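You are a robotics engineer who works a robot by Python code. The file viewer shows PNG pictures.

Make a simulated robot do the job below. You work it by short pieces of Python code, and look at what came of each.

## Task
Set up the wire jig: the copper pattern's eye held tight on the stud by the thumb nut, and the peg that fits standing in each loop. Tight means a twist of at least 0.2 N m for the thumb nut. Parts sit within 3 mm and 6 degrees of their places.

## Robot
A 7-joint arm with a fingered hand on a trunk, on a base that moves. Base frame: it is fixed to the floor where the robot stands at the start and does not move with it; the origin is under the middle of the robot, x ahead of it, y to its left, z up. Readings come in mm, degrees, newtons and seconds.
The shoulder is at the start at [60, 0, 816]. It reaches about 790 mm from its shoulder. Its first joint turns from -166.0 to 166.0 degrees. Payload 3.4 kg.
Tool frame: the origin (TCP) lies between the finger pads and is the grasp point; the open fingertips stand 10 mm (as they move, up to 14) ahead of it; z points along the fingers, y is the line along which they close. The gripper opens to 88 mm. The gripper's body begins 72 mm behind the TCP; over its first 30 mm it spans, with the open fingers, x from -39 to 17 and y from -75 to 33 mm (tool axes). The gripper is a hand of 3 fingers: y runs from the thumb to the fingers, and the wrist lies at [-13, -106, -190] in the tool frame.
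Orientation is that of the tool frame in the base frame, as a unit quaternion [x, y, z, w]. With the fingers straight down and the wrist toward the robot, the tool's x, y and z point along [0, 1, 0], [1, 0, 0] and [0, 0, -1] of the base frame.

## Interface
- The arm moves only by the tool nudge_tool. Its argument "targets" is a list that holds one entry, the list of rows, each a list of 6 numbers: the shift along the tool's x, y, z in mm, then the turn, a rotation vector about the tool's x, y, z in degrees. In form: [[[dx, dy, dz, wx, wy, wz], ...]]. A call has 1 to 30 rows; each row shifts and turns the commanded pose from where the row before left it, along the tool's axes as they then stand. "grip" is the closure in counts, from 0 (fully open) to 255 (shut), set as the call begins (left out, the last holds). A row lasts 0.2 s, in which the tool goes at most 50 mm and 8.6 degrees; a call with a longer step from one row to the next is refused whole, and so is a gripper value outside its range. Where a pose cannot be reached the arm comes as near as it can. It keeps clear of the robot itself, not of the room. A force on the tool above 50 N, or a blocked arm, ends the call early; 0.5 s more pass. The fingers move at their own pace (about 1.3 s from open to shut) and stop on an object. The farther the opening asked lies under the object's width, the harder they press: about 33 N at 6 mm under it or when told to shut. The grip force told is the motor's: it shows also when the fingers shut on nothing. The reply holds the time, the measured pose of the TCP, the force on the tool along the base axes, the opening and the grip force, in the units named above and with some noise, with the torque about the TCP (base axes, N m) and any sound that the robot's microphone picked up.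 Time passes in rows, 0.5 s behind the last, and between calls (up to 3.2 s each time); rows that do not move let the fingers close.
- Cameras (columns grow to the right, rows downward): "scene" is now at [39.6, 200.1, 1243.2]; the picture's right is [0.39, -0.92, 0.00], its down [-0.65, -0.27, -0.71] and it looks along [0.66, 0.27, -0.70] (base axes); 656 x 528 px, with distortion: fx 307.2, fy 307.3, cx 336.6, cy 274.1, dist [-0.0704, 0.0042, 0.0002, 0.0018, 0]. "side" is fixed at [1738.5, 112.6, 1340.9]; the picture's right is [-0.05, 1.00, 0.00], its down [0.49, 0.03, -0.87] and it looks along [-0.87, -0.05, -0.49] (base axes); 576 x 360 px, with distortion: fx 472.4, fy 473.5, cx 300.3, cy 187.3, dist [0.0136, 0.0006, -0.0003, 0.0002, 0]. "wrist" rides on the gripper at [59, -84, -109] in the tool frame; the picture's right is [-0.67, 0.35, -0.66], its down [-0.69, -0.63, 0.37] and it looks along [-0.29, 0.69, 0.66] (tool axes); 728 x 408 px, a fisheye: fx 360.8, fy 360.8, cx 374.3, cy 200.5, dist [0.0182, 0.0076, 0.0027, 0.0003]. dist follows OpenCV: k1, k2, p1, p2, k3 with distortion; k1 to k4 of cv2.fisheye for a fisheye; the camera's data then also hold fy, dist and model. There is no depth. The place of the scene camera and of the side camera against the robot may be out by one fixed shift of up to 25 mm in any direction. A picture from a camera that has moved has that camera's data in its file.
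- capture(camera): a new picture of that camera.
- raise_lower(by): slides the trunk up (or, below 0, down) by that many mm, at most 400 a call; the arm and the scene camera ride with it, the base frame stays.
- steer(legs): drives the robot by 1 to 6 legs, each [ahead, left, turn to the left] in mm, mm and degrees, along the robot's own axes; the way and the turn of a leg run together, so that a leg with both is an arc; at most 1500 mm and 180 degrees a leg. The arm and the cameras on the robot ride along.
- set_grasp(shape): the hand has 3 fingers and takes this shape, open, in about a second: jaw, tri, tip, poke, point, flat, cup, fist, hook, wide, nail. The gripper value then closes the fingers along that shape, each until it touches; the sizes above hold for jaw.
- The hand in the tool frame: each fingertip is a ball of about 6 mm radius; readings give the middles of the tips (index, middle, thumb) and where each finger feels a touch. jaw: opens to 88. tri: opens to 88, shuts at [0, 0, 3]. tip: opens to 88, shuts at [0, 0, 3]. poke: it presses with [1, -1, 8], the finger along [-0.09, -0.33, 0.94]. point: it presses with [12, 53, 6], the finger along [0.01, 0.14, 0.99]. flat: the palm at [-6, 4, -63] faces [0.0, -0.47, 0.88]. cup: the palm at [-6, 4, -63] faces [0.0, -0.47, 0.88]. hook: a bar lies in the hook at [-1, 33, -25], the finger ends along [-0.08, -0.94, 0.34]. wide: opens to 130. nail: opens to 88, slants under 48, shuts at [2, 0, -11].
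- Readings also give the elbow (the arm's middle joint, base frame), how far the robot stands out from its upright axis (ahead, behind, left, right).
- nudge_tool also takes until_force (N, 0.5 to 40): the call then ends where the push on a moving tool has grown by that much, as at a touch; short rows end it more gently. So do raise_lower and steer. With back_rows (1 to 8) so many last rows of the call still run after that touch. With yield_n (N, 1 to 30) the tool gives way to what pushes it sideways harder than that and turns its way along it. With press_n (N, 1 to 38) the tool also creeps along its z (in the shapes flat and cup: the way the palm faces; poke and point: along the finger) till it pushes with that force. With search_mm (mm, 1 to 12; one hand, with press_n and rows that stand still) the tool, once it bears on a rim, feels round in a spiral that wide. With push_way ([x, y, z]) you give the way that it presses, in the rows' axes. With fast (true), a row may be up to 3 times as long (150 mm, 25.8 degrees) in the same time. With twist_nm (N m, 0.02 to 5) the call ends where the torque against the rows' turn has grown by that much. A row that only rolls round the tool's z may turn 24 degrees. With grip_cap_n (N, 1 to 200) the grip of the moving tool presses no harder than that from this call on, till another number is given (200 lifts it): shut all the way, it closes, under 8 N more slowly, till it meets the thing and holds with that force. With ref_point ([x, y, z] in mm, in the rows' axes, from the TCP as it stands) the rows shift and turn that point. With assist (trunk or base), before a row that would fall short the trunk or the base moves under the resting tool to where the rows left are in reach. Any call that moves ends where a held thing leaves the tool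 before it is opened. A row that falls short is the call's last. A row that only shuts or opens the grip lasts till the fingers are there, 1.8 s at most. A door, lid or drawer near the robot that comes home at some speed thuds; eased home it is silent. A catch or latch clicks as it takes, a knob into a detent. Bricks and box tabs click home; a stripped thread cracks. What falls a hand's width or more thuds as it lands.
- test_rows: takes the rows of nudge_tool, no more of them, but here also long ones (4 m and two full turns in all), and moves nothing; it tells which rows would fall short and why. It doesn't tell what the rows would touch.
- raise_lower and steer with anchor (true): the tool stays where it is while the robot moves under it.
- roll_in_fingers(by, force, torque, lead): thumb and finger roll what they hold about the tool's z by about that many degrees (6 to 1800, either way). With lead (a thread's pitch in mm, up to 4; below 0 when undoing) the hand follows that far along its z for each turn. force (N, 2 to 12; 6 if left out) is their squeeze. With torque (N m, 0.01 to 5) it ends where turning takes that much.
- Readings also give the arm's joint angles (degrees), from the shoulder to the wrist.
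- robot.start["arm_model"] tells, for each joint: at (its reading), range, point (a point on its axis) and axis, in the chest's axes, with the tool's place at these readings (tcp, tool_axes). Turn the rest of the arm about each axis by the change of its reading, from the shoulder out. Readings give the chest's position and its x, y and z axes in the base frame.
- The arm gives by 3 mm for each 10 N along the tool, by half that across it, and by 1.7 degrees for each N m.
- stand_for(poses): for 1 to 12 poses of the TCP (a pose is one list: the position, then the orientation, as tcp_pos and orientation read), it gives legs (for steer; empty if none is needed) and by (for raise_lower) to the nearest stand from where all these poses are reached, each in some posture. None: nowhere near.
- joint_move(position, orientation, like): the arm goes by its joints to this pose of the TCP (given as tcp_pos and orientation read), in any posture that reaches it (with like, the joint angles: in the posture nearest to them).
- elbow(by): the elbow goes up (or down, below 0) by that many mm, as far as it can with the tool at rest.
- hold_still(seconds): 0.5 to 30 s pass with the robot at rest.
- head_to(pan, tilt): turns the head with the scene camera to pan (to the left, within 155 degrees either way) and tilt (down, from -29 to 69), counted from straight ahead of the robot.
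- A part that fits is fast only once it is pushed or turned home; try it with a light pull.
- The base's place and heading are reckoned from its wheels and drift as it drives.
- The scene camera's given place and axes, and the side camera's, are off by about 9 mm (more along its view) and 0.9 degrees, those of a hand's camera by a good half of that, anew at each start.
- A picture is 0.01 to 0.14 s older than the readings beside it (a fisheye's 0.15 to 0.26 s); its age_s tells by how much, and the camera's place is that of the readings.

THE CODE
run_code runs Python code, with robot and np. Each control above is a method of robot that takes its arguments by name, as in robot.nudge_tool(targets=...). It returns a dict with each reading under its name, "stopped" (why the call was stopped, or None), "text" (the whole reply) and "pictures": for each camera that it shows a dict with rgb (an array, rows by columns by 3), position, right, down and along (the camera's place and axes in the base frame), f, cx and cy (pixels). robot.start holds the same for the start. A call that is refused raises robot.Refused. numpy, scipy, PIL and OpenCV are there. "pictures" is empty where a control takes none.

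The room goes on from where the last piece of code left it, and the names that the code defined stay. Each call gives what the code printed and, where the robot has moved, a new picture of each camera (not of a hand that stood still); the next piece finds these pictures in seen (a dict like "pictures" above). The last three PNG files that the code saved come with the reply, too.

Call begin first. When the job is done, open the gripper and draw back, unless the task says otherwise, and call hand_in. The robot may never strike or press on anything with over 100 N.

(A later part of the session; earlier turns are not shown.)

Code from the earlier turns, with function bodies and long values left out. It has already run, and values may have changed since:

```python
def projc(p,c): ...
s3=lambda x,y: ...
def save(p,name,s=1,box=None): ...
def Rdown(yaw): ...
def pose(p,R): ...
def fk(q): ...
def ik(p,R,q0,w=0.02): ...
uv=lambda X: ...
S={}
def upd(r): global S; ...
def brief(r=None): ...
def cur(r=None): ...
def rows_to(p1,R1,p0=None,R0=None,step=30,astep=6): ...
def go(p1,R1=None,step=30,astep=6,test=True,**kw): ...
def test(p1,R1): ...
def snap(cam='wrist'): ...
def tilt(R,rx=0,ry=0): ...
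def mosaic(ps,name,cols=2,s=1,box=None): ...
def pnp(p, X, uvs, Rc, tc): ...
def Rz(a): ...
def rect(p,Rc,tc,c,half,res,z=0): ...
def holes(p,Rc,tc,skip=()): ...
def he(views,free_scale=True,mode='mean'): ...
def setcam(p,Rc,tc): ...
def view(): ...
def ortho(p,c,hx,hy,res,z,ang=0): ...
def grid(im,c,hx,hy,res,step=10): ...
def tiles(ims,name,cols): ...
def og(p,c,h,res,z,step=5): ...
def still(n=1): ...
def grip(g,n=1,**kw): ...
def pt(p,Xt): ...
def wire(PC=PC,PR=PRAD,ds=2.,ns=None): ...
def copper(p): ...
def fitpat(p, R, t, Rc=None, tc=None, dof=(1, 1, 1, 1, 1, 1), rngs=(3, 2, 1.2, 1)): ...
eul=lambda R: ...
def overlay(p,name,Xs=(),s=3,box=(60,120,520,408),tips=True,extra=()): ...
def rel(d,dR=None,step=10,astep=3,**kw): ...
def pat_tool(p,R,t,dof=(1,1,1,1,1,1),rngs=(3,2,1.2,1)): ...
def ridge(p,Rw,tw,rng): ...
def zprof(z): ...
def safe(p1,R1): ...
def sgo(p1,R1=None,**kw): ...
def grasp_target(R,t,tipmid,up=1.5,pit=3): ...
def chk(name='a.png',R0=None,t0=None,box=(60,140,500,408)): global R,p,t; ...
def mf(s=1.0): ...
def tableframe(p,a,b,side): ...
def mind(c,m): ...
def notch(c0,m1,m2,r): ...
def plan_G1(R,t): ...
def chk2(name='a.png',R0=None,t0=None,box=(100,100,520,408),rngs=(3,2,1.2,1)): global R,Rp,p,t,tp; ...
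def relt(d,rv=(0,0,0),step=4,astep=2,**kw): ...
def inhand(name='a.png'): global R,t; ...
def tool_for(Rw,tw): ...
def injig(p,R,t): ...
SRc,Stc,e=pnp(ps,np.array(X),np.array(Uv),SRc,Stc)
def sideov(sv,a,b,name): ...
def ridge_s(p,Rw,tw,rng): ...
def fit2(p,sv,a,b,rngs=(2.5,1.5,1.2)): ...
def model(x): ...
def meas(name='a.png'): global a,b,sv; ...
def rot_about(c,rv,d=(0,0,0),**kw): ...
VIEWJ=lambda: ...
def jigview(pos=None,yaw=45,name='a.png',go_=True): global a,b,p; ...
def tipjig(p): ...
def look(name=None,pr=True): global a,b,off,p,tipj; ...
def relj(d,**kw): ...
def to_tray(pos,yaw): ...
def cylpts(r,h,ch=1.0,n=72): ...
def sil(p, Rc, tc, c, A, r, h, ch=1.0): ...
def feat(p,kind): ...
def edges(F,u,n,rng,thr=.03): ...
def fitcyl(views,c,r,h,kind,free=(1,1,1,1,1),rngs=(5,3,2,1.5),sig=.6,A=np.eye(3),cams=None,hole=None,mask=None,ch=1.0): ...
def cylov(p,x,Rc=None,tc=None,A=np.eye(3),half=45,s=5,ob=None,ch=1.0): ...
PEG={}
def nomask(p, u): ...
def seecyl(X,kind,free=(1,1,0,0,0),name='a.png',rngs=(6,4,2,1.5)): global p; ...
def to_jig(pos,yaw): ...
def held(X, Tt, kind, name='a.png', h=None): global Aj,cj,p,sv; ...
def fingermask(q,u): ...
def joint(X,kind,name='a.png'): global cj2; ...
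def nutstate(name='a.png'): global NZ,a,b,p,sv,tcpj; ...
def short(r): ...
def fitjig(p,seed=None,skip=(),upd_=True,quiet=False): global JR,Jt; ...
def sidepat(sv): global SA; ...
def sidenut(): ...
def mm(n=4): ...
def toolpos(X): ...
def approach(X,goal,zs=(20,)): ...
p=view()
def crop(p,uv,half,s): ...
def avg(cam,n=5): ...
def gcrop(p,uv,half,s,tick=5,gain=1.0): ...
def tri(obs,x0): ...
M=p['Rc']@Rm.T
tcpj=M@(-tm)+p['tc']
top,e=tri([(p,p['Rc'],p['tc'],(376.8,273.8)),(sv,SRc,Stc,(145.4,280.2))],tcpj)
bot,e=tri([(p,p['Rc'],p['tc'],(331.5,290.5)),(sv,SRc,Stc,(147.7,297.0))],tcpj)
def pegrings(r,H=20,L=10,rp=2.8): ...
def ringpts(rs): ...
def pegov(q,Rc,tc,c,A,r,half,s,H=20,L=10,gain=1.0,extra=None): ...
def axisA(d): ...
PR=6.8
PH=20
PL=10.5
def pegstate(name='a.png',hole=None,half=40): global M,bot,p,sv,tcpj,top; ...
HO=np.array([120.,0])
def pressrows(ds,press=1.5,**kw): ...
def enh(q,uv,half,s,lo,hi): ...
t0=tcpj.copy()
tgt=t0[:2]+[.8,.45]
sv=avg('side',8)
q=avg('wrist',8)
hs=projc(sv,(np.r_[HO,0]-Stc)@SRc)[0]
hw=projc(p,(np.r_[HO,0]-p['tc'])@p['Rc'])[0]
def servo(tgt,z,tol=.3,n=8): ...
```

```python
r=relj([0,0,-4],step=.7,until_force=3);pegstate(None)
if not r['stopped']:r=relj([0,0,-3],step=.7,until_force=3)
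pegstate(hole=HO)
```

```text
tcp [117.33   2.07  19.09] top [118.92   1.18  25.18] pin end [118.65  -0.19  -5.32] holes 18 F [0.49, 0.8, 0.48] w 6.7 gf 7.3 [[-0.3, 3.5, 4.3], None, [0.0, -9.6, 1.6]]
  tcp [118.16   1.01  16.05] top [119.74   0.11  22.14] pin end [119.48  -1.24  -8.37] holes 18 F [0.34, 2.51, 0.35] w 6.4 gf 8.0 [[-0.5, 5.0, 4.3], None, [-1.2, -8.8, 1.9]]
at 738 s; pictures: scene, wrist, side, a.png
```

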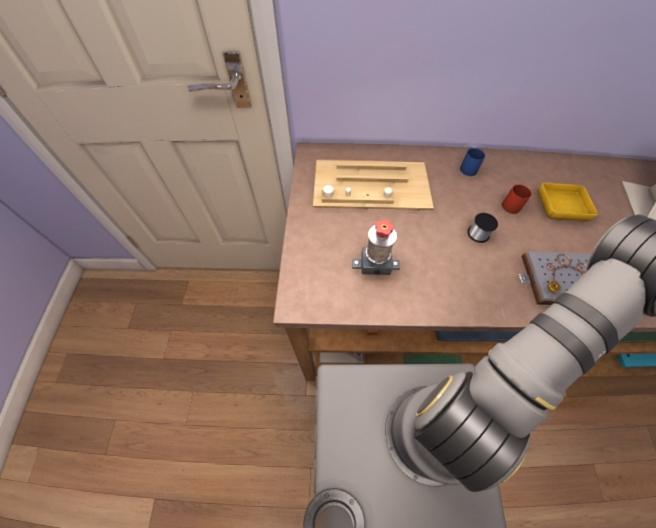

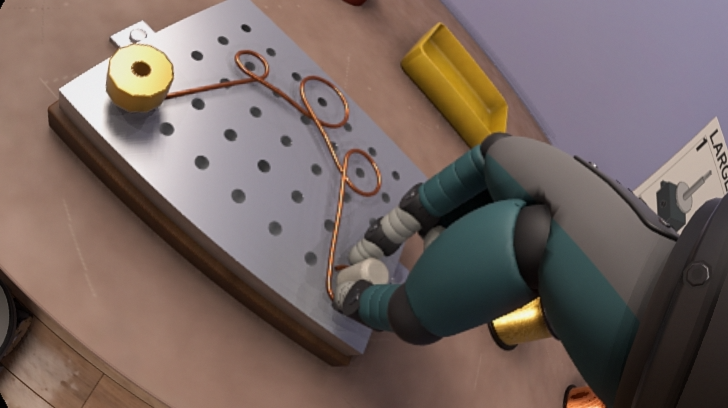

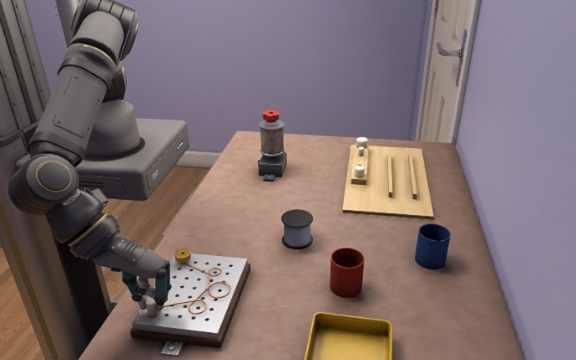

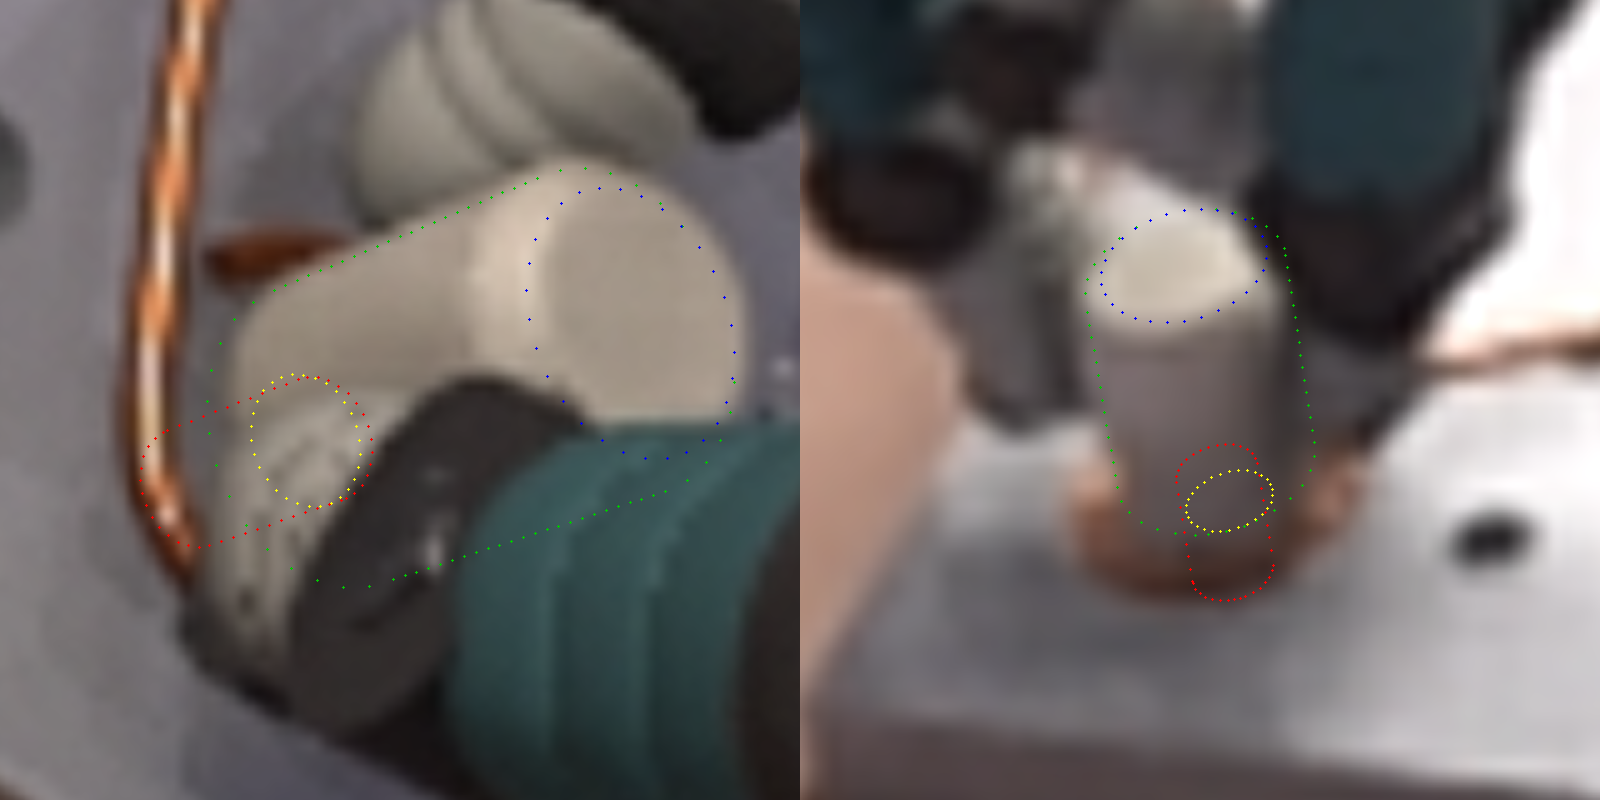

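```python
r=relj([0,.6,-4.5],step=.6,until_force=3);pegstate(hole=HO)
```

```text
tcp [117.75   1.47  11.93] top [119.34   0.57  18.02] pin end [119.07  -0.76 -12.49] holes 18 F [-1.57, 0.71, 3.04] w 6.5 gf 15.7 [[0.4, 3.9, 3.7], None, [-1.4, -9.2, 2.0]]
at 741 s; pictures: scene, wrist, side, a.png
```

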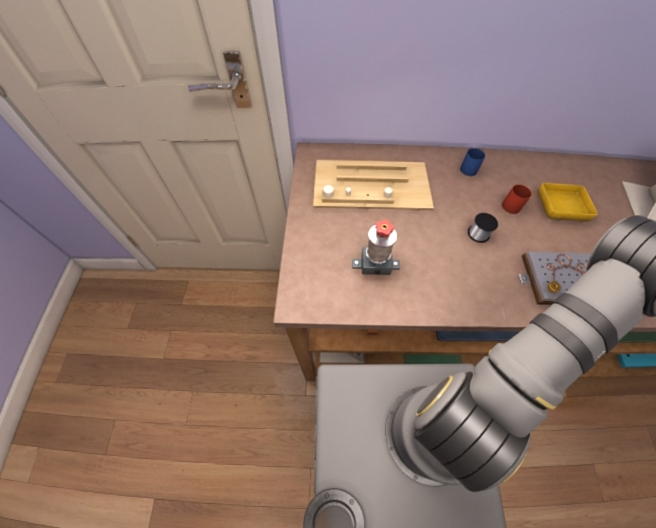

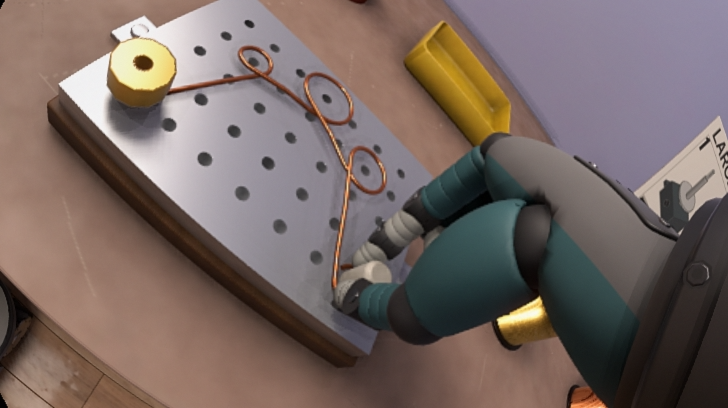

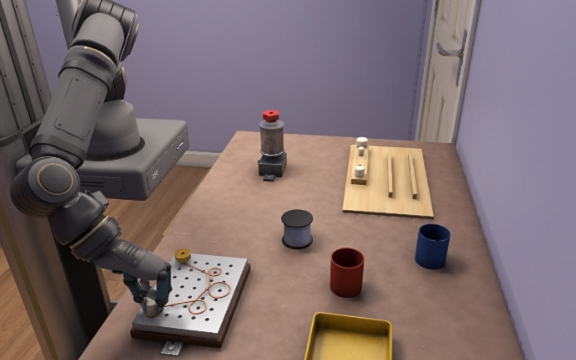

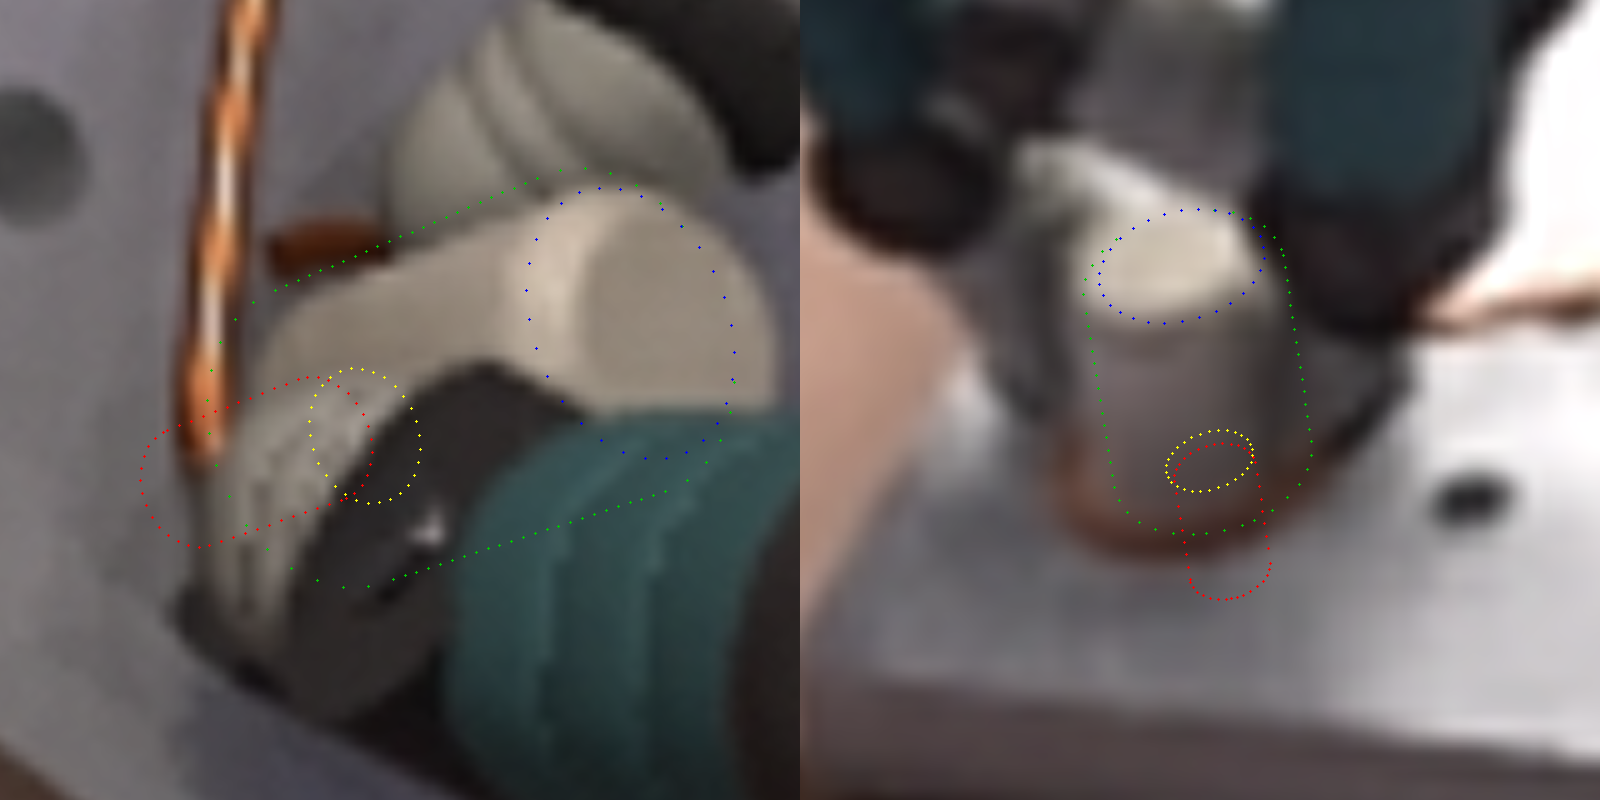

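```python
grip(165,4);print(mf(.5),S['grip_width'])
relj([0,0,18],step=3);relj([-10,-5,25],step=8)
p=view();fitjig(p);sv=avg('side',4)
c=np.array([120,0,20.]);I=np.eye(3)
tiles([pegov(p,p['Rc'],p['tc'],c,I,PR,40,10,PH,PL),pegov(sv,SRc,Stc,c,I,PR,20,20,PH,PL,1.1)],'a.png',2)
```

```text
[ 0.52 -0.18 -0.05] 31.9
  jig: holes 21 rms 0.1 at [1151.09 -152.21  845.9 ] [-0.   -0.01 -9.49]
at 747 s; pictures: scene, wrist, side, a.png
```

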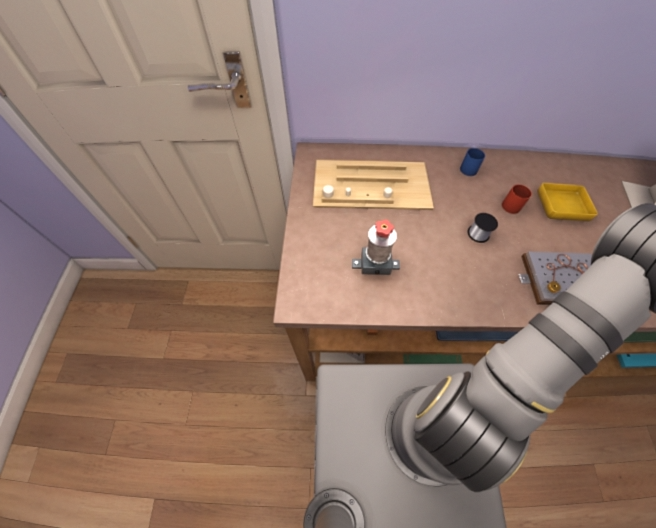

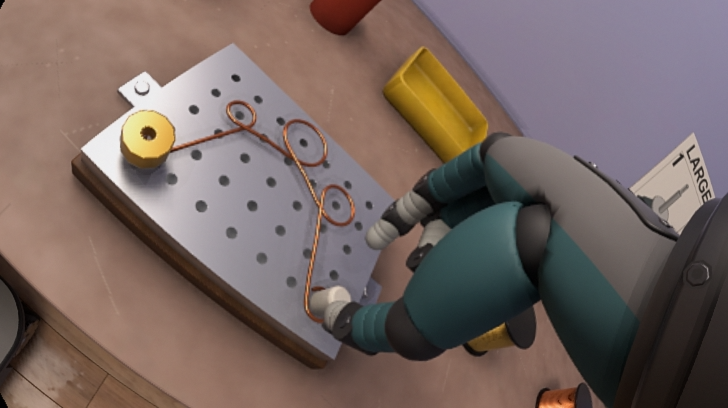

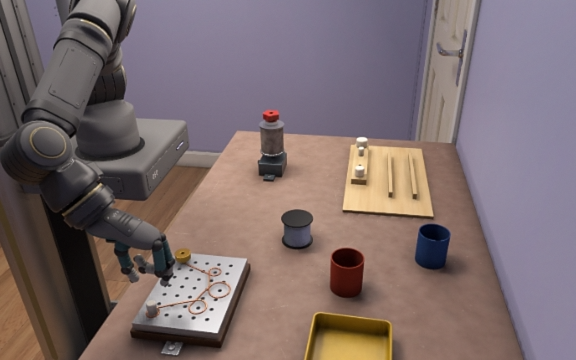

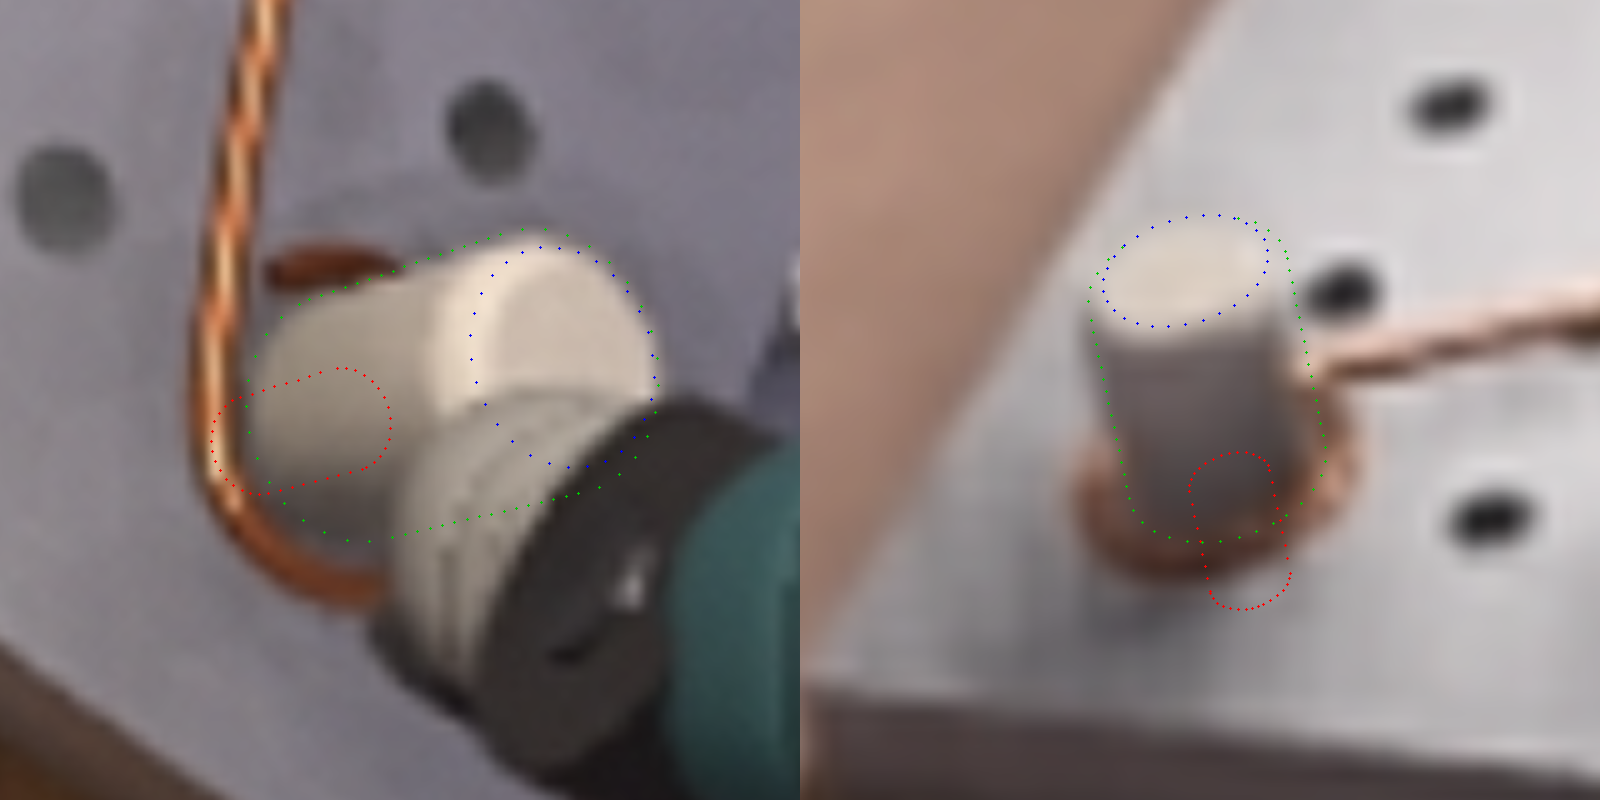

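```python
grip(150,1)
to_tray((PEG['B'][0],PEG['B'][1],905),80.5)
print(S['joint angles'],S['elbow'])
X=seecyl(np.r_[PEG['B'][:2],862.5,6.8,20],'peg',name=None)
X=approach(X,(0,-1.2,-4.5),zs=(20,6))
```

```text
[-39.3, 44.4, -37.3, 83.0, 32.6, 25.6, -5.6] [698.4, -202.8, 1211.9]
  at [746.96 191.59 862.5    6.8   20.  ] n 96 0.57 | top in tool [-1.13  1.98 42.6 ] tips [[0.2, 23.5, 3.2], [-0.1, -24.9, 1.5]] w 35.8 gf 0.0 touch None F [-0.14, 0.03, -0.1]
  at [746.45 191.22 862.5    6.8   20.  ] n 87 0.74 | top in tool [ 0.81 -2.44 19.64] tips [[0.2, 23.5, 3.2], [-0.1, -24.9, 1.5]] w 35.8 gf 0.0 touch None F [-0.6, 0.09, 0.38]
  at [746.53 190.79 862.5    6.8   20.  ] n 95 0.63 | top in tool [-0.51 -0.51  5.83] tips [[0.2, 23.5, 3.2], [-0.1, -24.9, 1.5]] w 35.8 gf 0.1 touch None F [0.25, -0.01, -0.26]
  at [746.55 191.51 862.5    6.8   20.  ] n 102 0.61 | top in tool [-0.14 -2.06 -4.2 ] tips [[0.2, 23.5, 3.2], [-0.1, -24.9, 1.5]] w 35.8 gf 0.1 touch None F [-0.27, 0.09, 0.03]
at 763 s; pictures: scene, wrist, side, a.png
```

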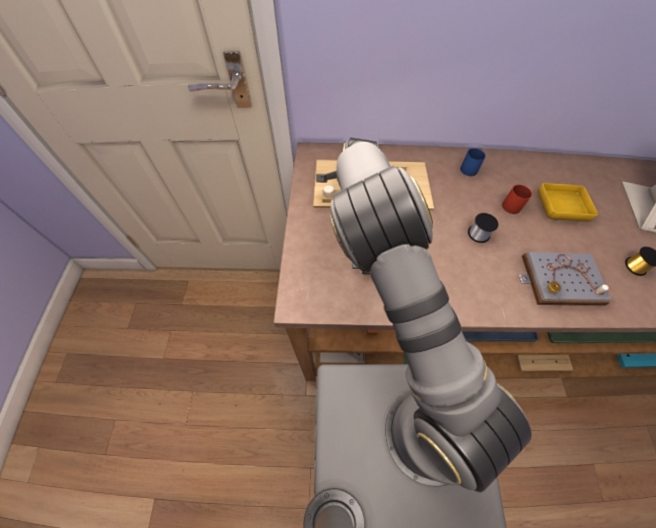

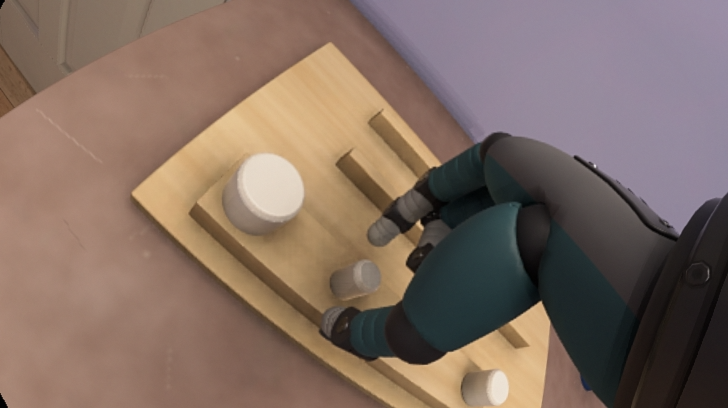

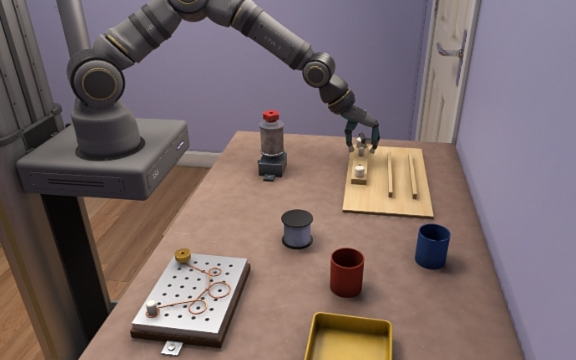

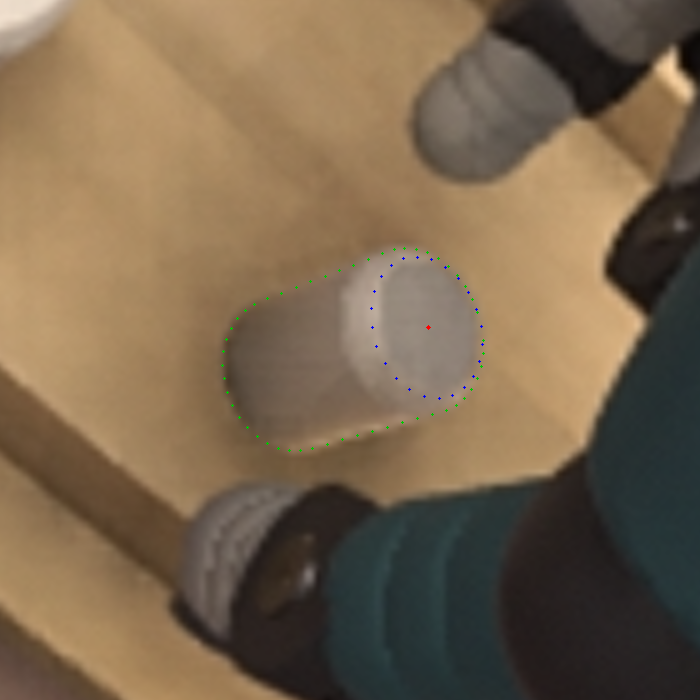

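```python
relt((-.7,-.4,0),step=1);X=seecyl(X,'peg',name=None)
grip(255,3,grip_cap_n=7);short(S);grip(255,3,grip_cap_n=14);short(S)
for dz in (4,8,18):
    r=rel((0,0,dz),step=2,until_force=5);print(dz,mf(.5),S['grip_width'],S['gripper_force'])
    if r['stopped']:break
p=view();sv=snap('side')
tiles([crop(p,(345,285),70,5),crop(sv,(362,150),29,12)],'a.png',2)
```

```text
at [746.56 191.59 862.5    6.8   20.  ] n 108 0.62 | top in tool [ 0.11 -2.02 -4.65] tips [[0.2, 23.5, 3.2], [-0.1, -24.9, 1.5]] w 35.8 gf 0.0 touch None F [0.23, 0.13, -0.47]
['force: [0.0, 0.2, 0.6]', 'mean force: [0.03, 0.14, 0.14]', 'moment: [0.04, 0.04, 0.0]', 'grip_width: 7.1', 'gripper_force: 7.7', 'touch: [[-0.2, 4.0, 3.7], -, [-0.2, -8.3, 2.0]]']
['force: [-1.6, 2.3, 1.0]', 'mean force: [0.04, 0.55, 0.09]', 'moment: [0.03, 0.01, 0.02]', 'grip_width: 6.1', 'gripper_force: 13.3', 'touch: [[-0.3, 4.4, 3.6], -, [-0.8, -10.4, 2.3]]']
4 [-0.45  0.6  -0.14] 5.9 14.4
8 [-0.18  0.22 -0.11] 5.9 14.2
18 [ 0.15  0.1  -0.17] 5.9 14.7
at 773 s; pictures: scene, wrist, side, a.png
```

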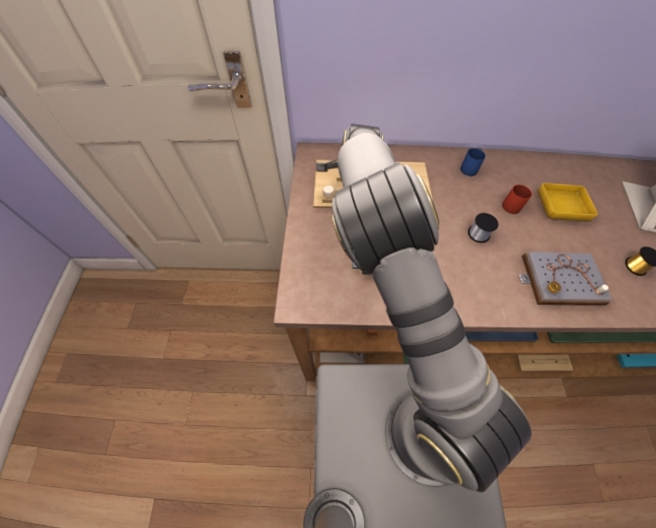

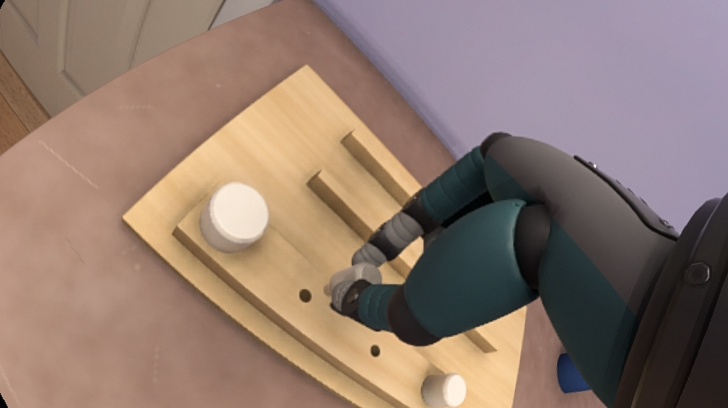

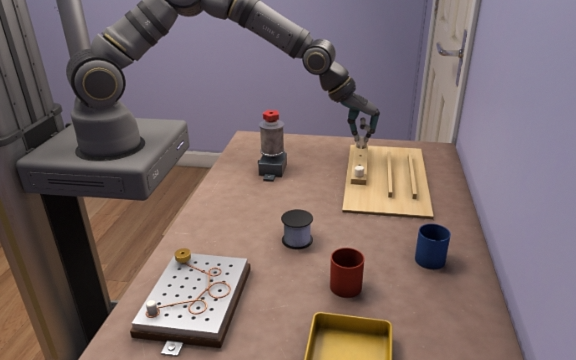

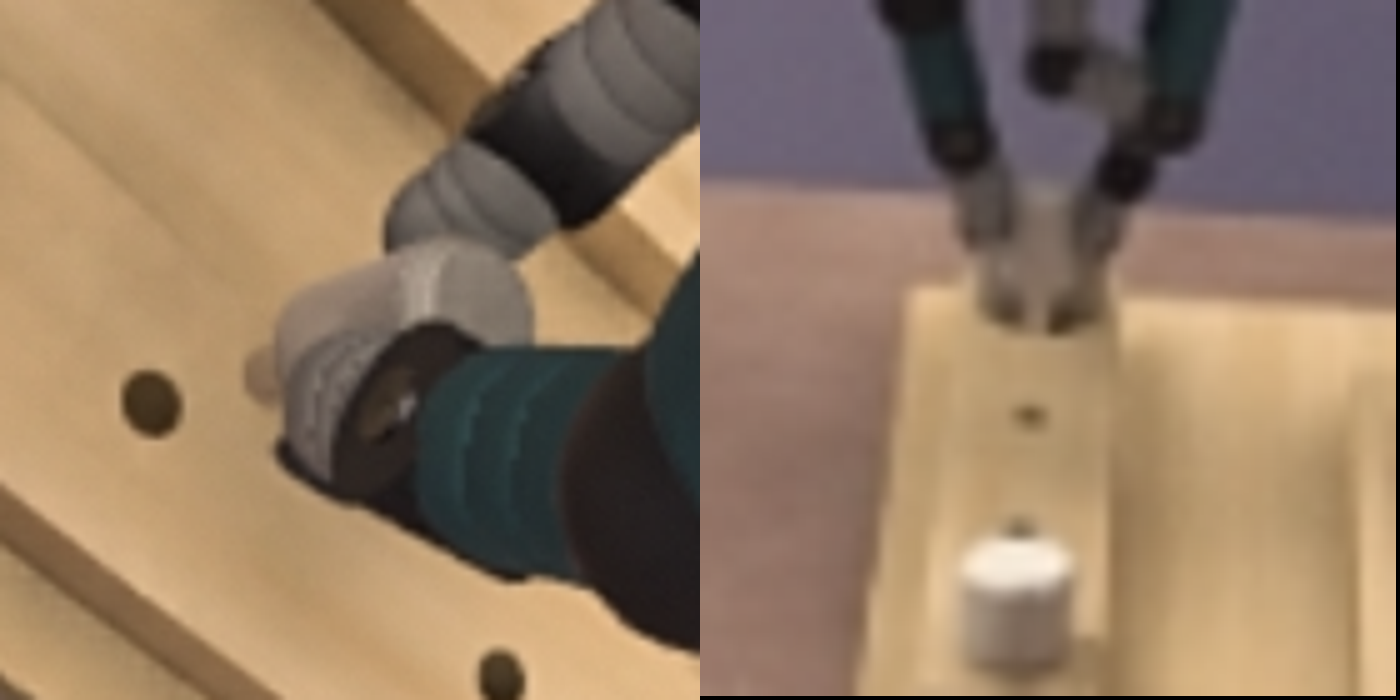

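```python
HO=np.array([20.,60])
to_jig([20,61.5,45],88)
print(S['joint angles'],S['elbow'])
TopT=np.array([0,-2,-4.6]);BotT=np.array([0,-2,26.4]);PL=11
pegstate(hole=HO)
sv=avg('side',8);q=avg('wrist',8)
tiles([gcrop(q,(355,284),40,10),gcrop(sv,projc(sv,((top+bot)/2-Stc)@SRc)[0],20,20,gain=1.1)],'b.png',2)
```

```text
[27.2, 37.4, -37.0, 96.9, 73.0, 51.4, -99.9] [904.5, -252.6, 1236.2]
  tcp [20.86 61.9  45.38] top [20.78 59.91 49.98] pin end [20.83 59.87 18.98] holes 12 F [-0.1, 0.66, -0.29] w 5.7 gf 14.1 [[0.3, 3.6, 3.7], None, [-0.4, -8.7, 2.6]]
at 784 s; pictures: scene, wrist, side, a.png, b.png
```

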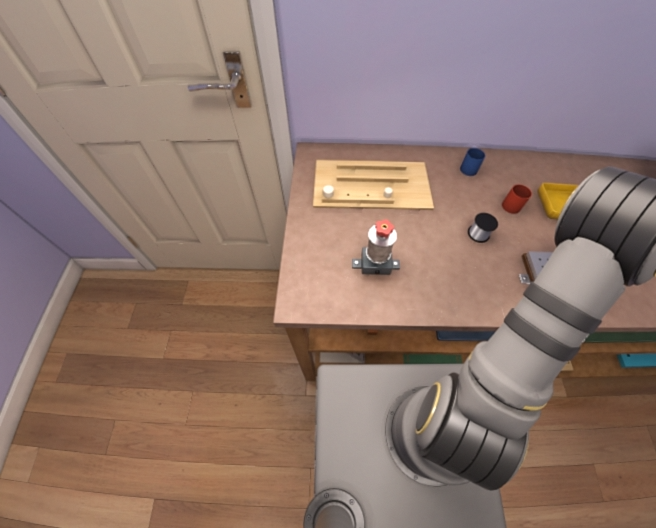

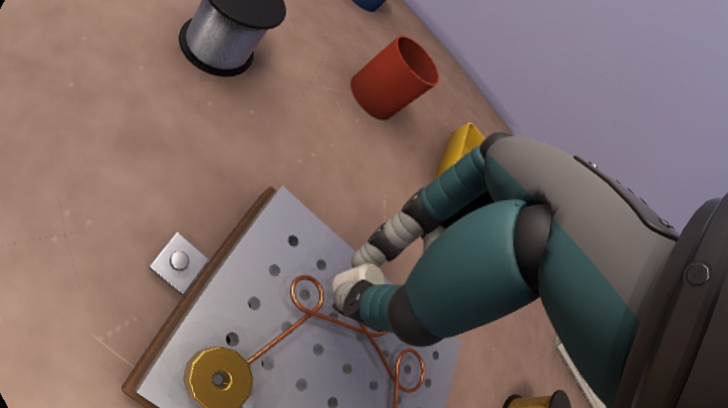

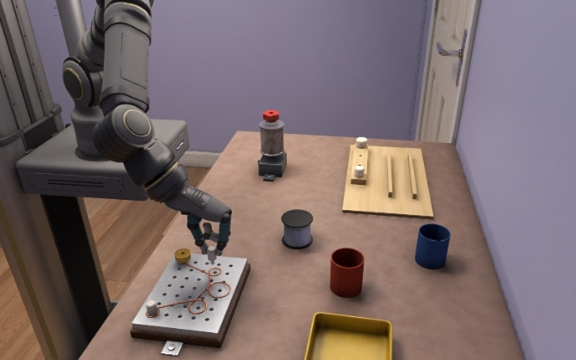

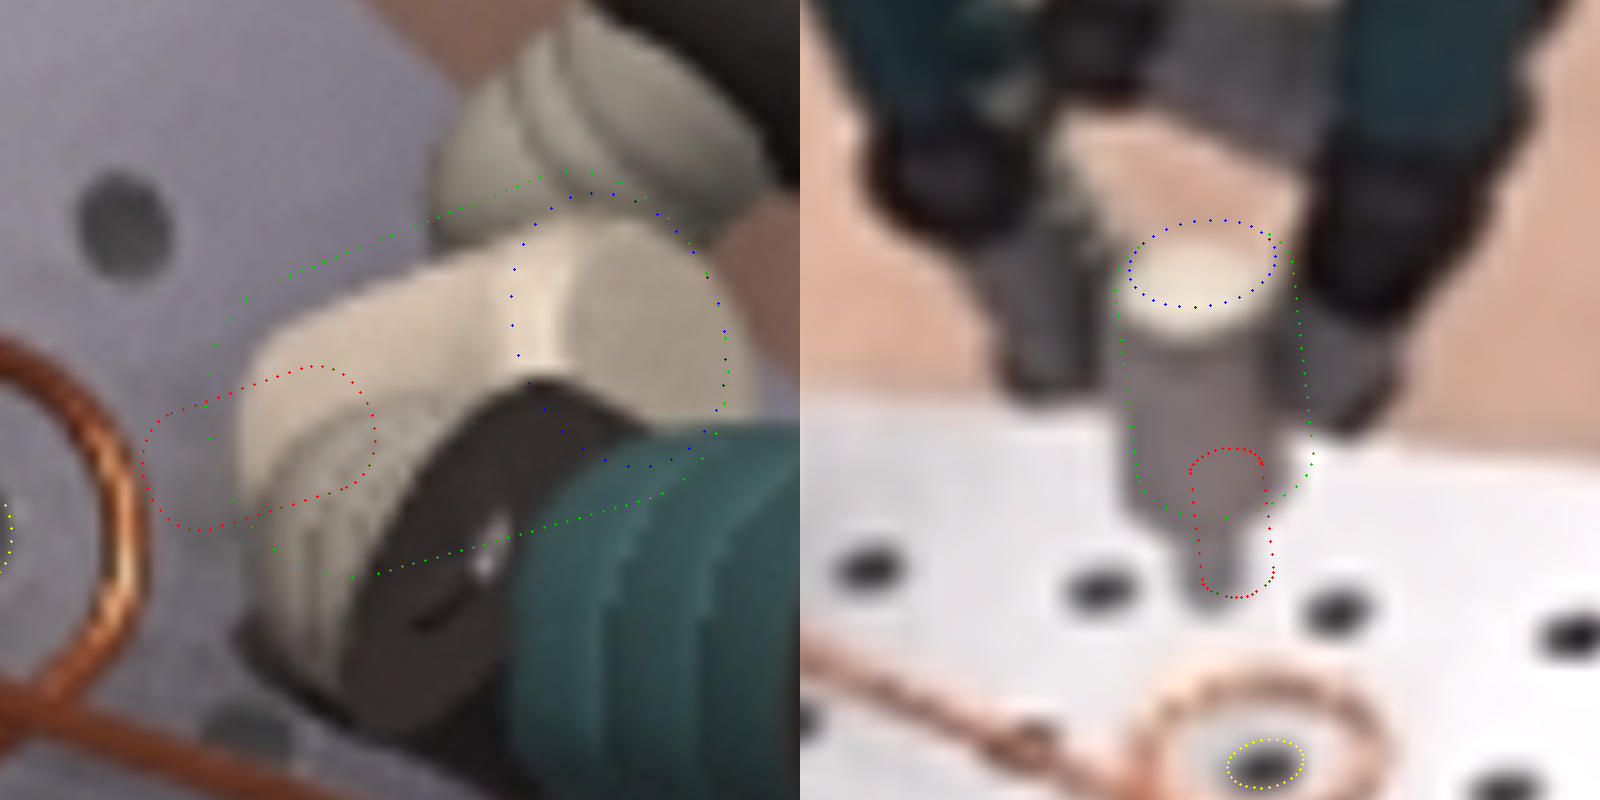

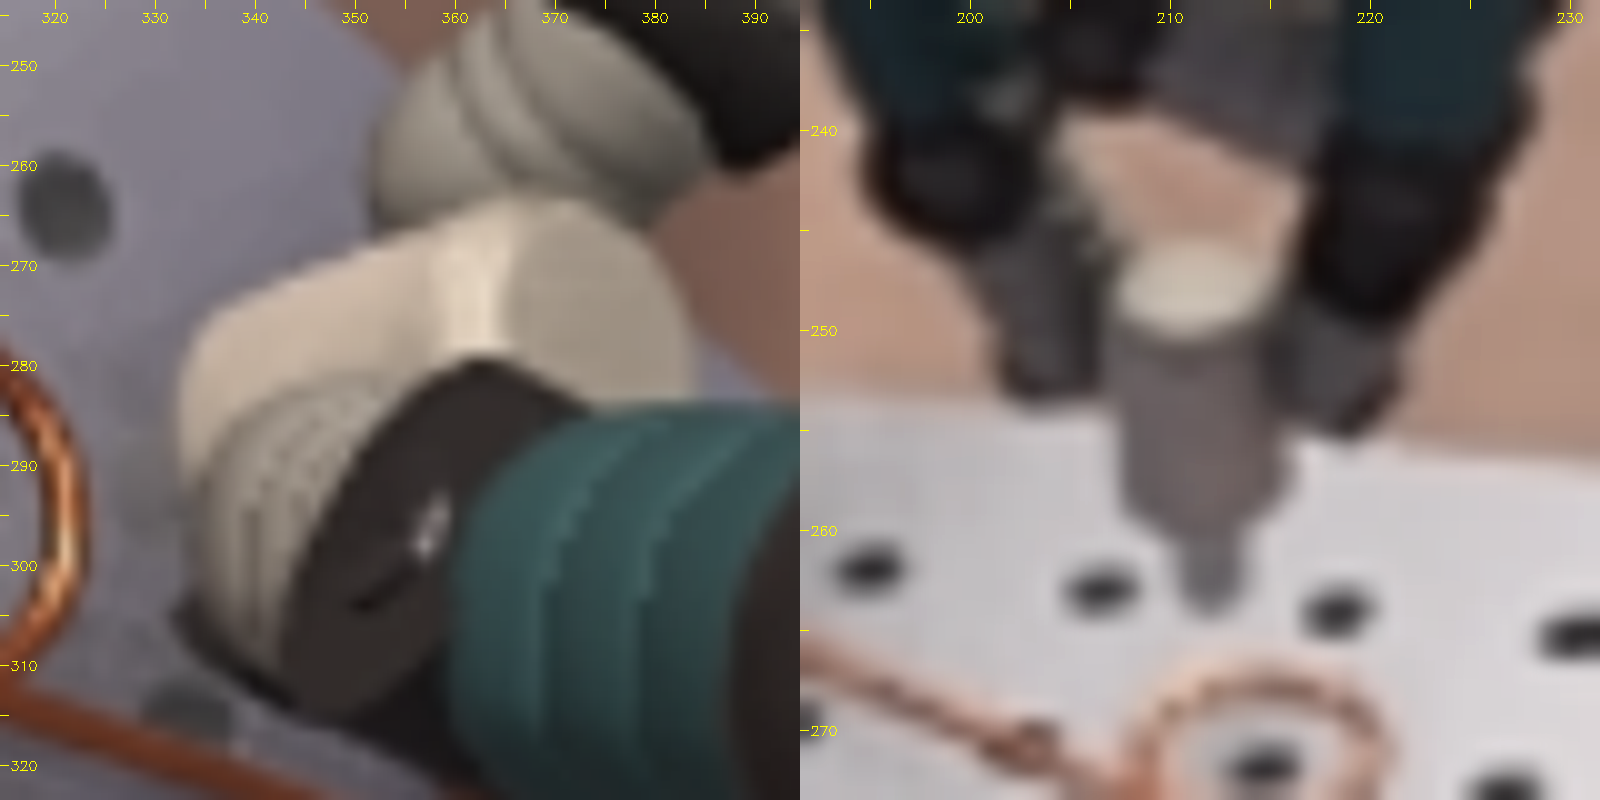

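```python
def pick(tw,ts,bw,bs):
    global TopT,BotT,top,bot
    top,e=tri([(p,p['Rc'],p['tc'],tw),(sv,SRc,Stc,ts)],tcpj);TopT=M.T@(top-tcpj);print('top',top,e,'in tool',TopT)
    bot,e=tri([(p,p['Rc'],p['tc'],bw),(sv,SRc,Stc,bs)],tcpj);BotT=M.T@(bot-tcpj);print('bot',bot,e,'in tool',BotT,bot-top)
pick((374.3,278.0),(211.2,247.6),(330.6,294.3),(212.1,263.3))
relj(np.r_[HO,7]-bot,step=3);pegstate(hole=HO)
sv=avg('side',8);q=avg('wrist',8)
hs=projc(sv,(np.r_[HO,0]-Stc)@SRc)[0];hw=projc(p,(np.r_[HO,0]-p['tc'])@p['Rc'])[0];print(hs,hw,projc(p,(bot-p['tc'])@p['Rc']),projc(sv,(bot-Stc)@SRc))
tiles([enh(q,hw+[5,0],16,25,60,160),enh(sv,hs+[0,-5],10,40,30,240)],'b.png',2)
```

```text
top [23.1  59.85 49.85] [ 0.   -0.02 -0.06  0.03] in tool [-2.32 -1.97 -4.46]
bot [23.51 58.56 19.52] [ 0.   -0.   -0.01  0.  ] in tool [-2.72 -3.22 25.86] [  0.41  -1.3  -30.32]
  tcp [18.9  62.84 33.37] top [21.14 60.79 37.84] pin end [21.56 59.51  7.51] holes 11 F [0.09, -0.15, 0.39] w 5.3 gf 14.0 [[0.2, 3.7, 4.1], None, [1.4, -8.7, 2.8]]
[214.78 271.69] [319.67 294.23] [[330.6 294.3]] [[213.76 268.58]]
at 786 s; pictures: scene, wrist, side, a.png, b.png
```

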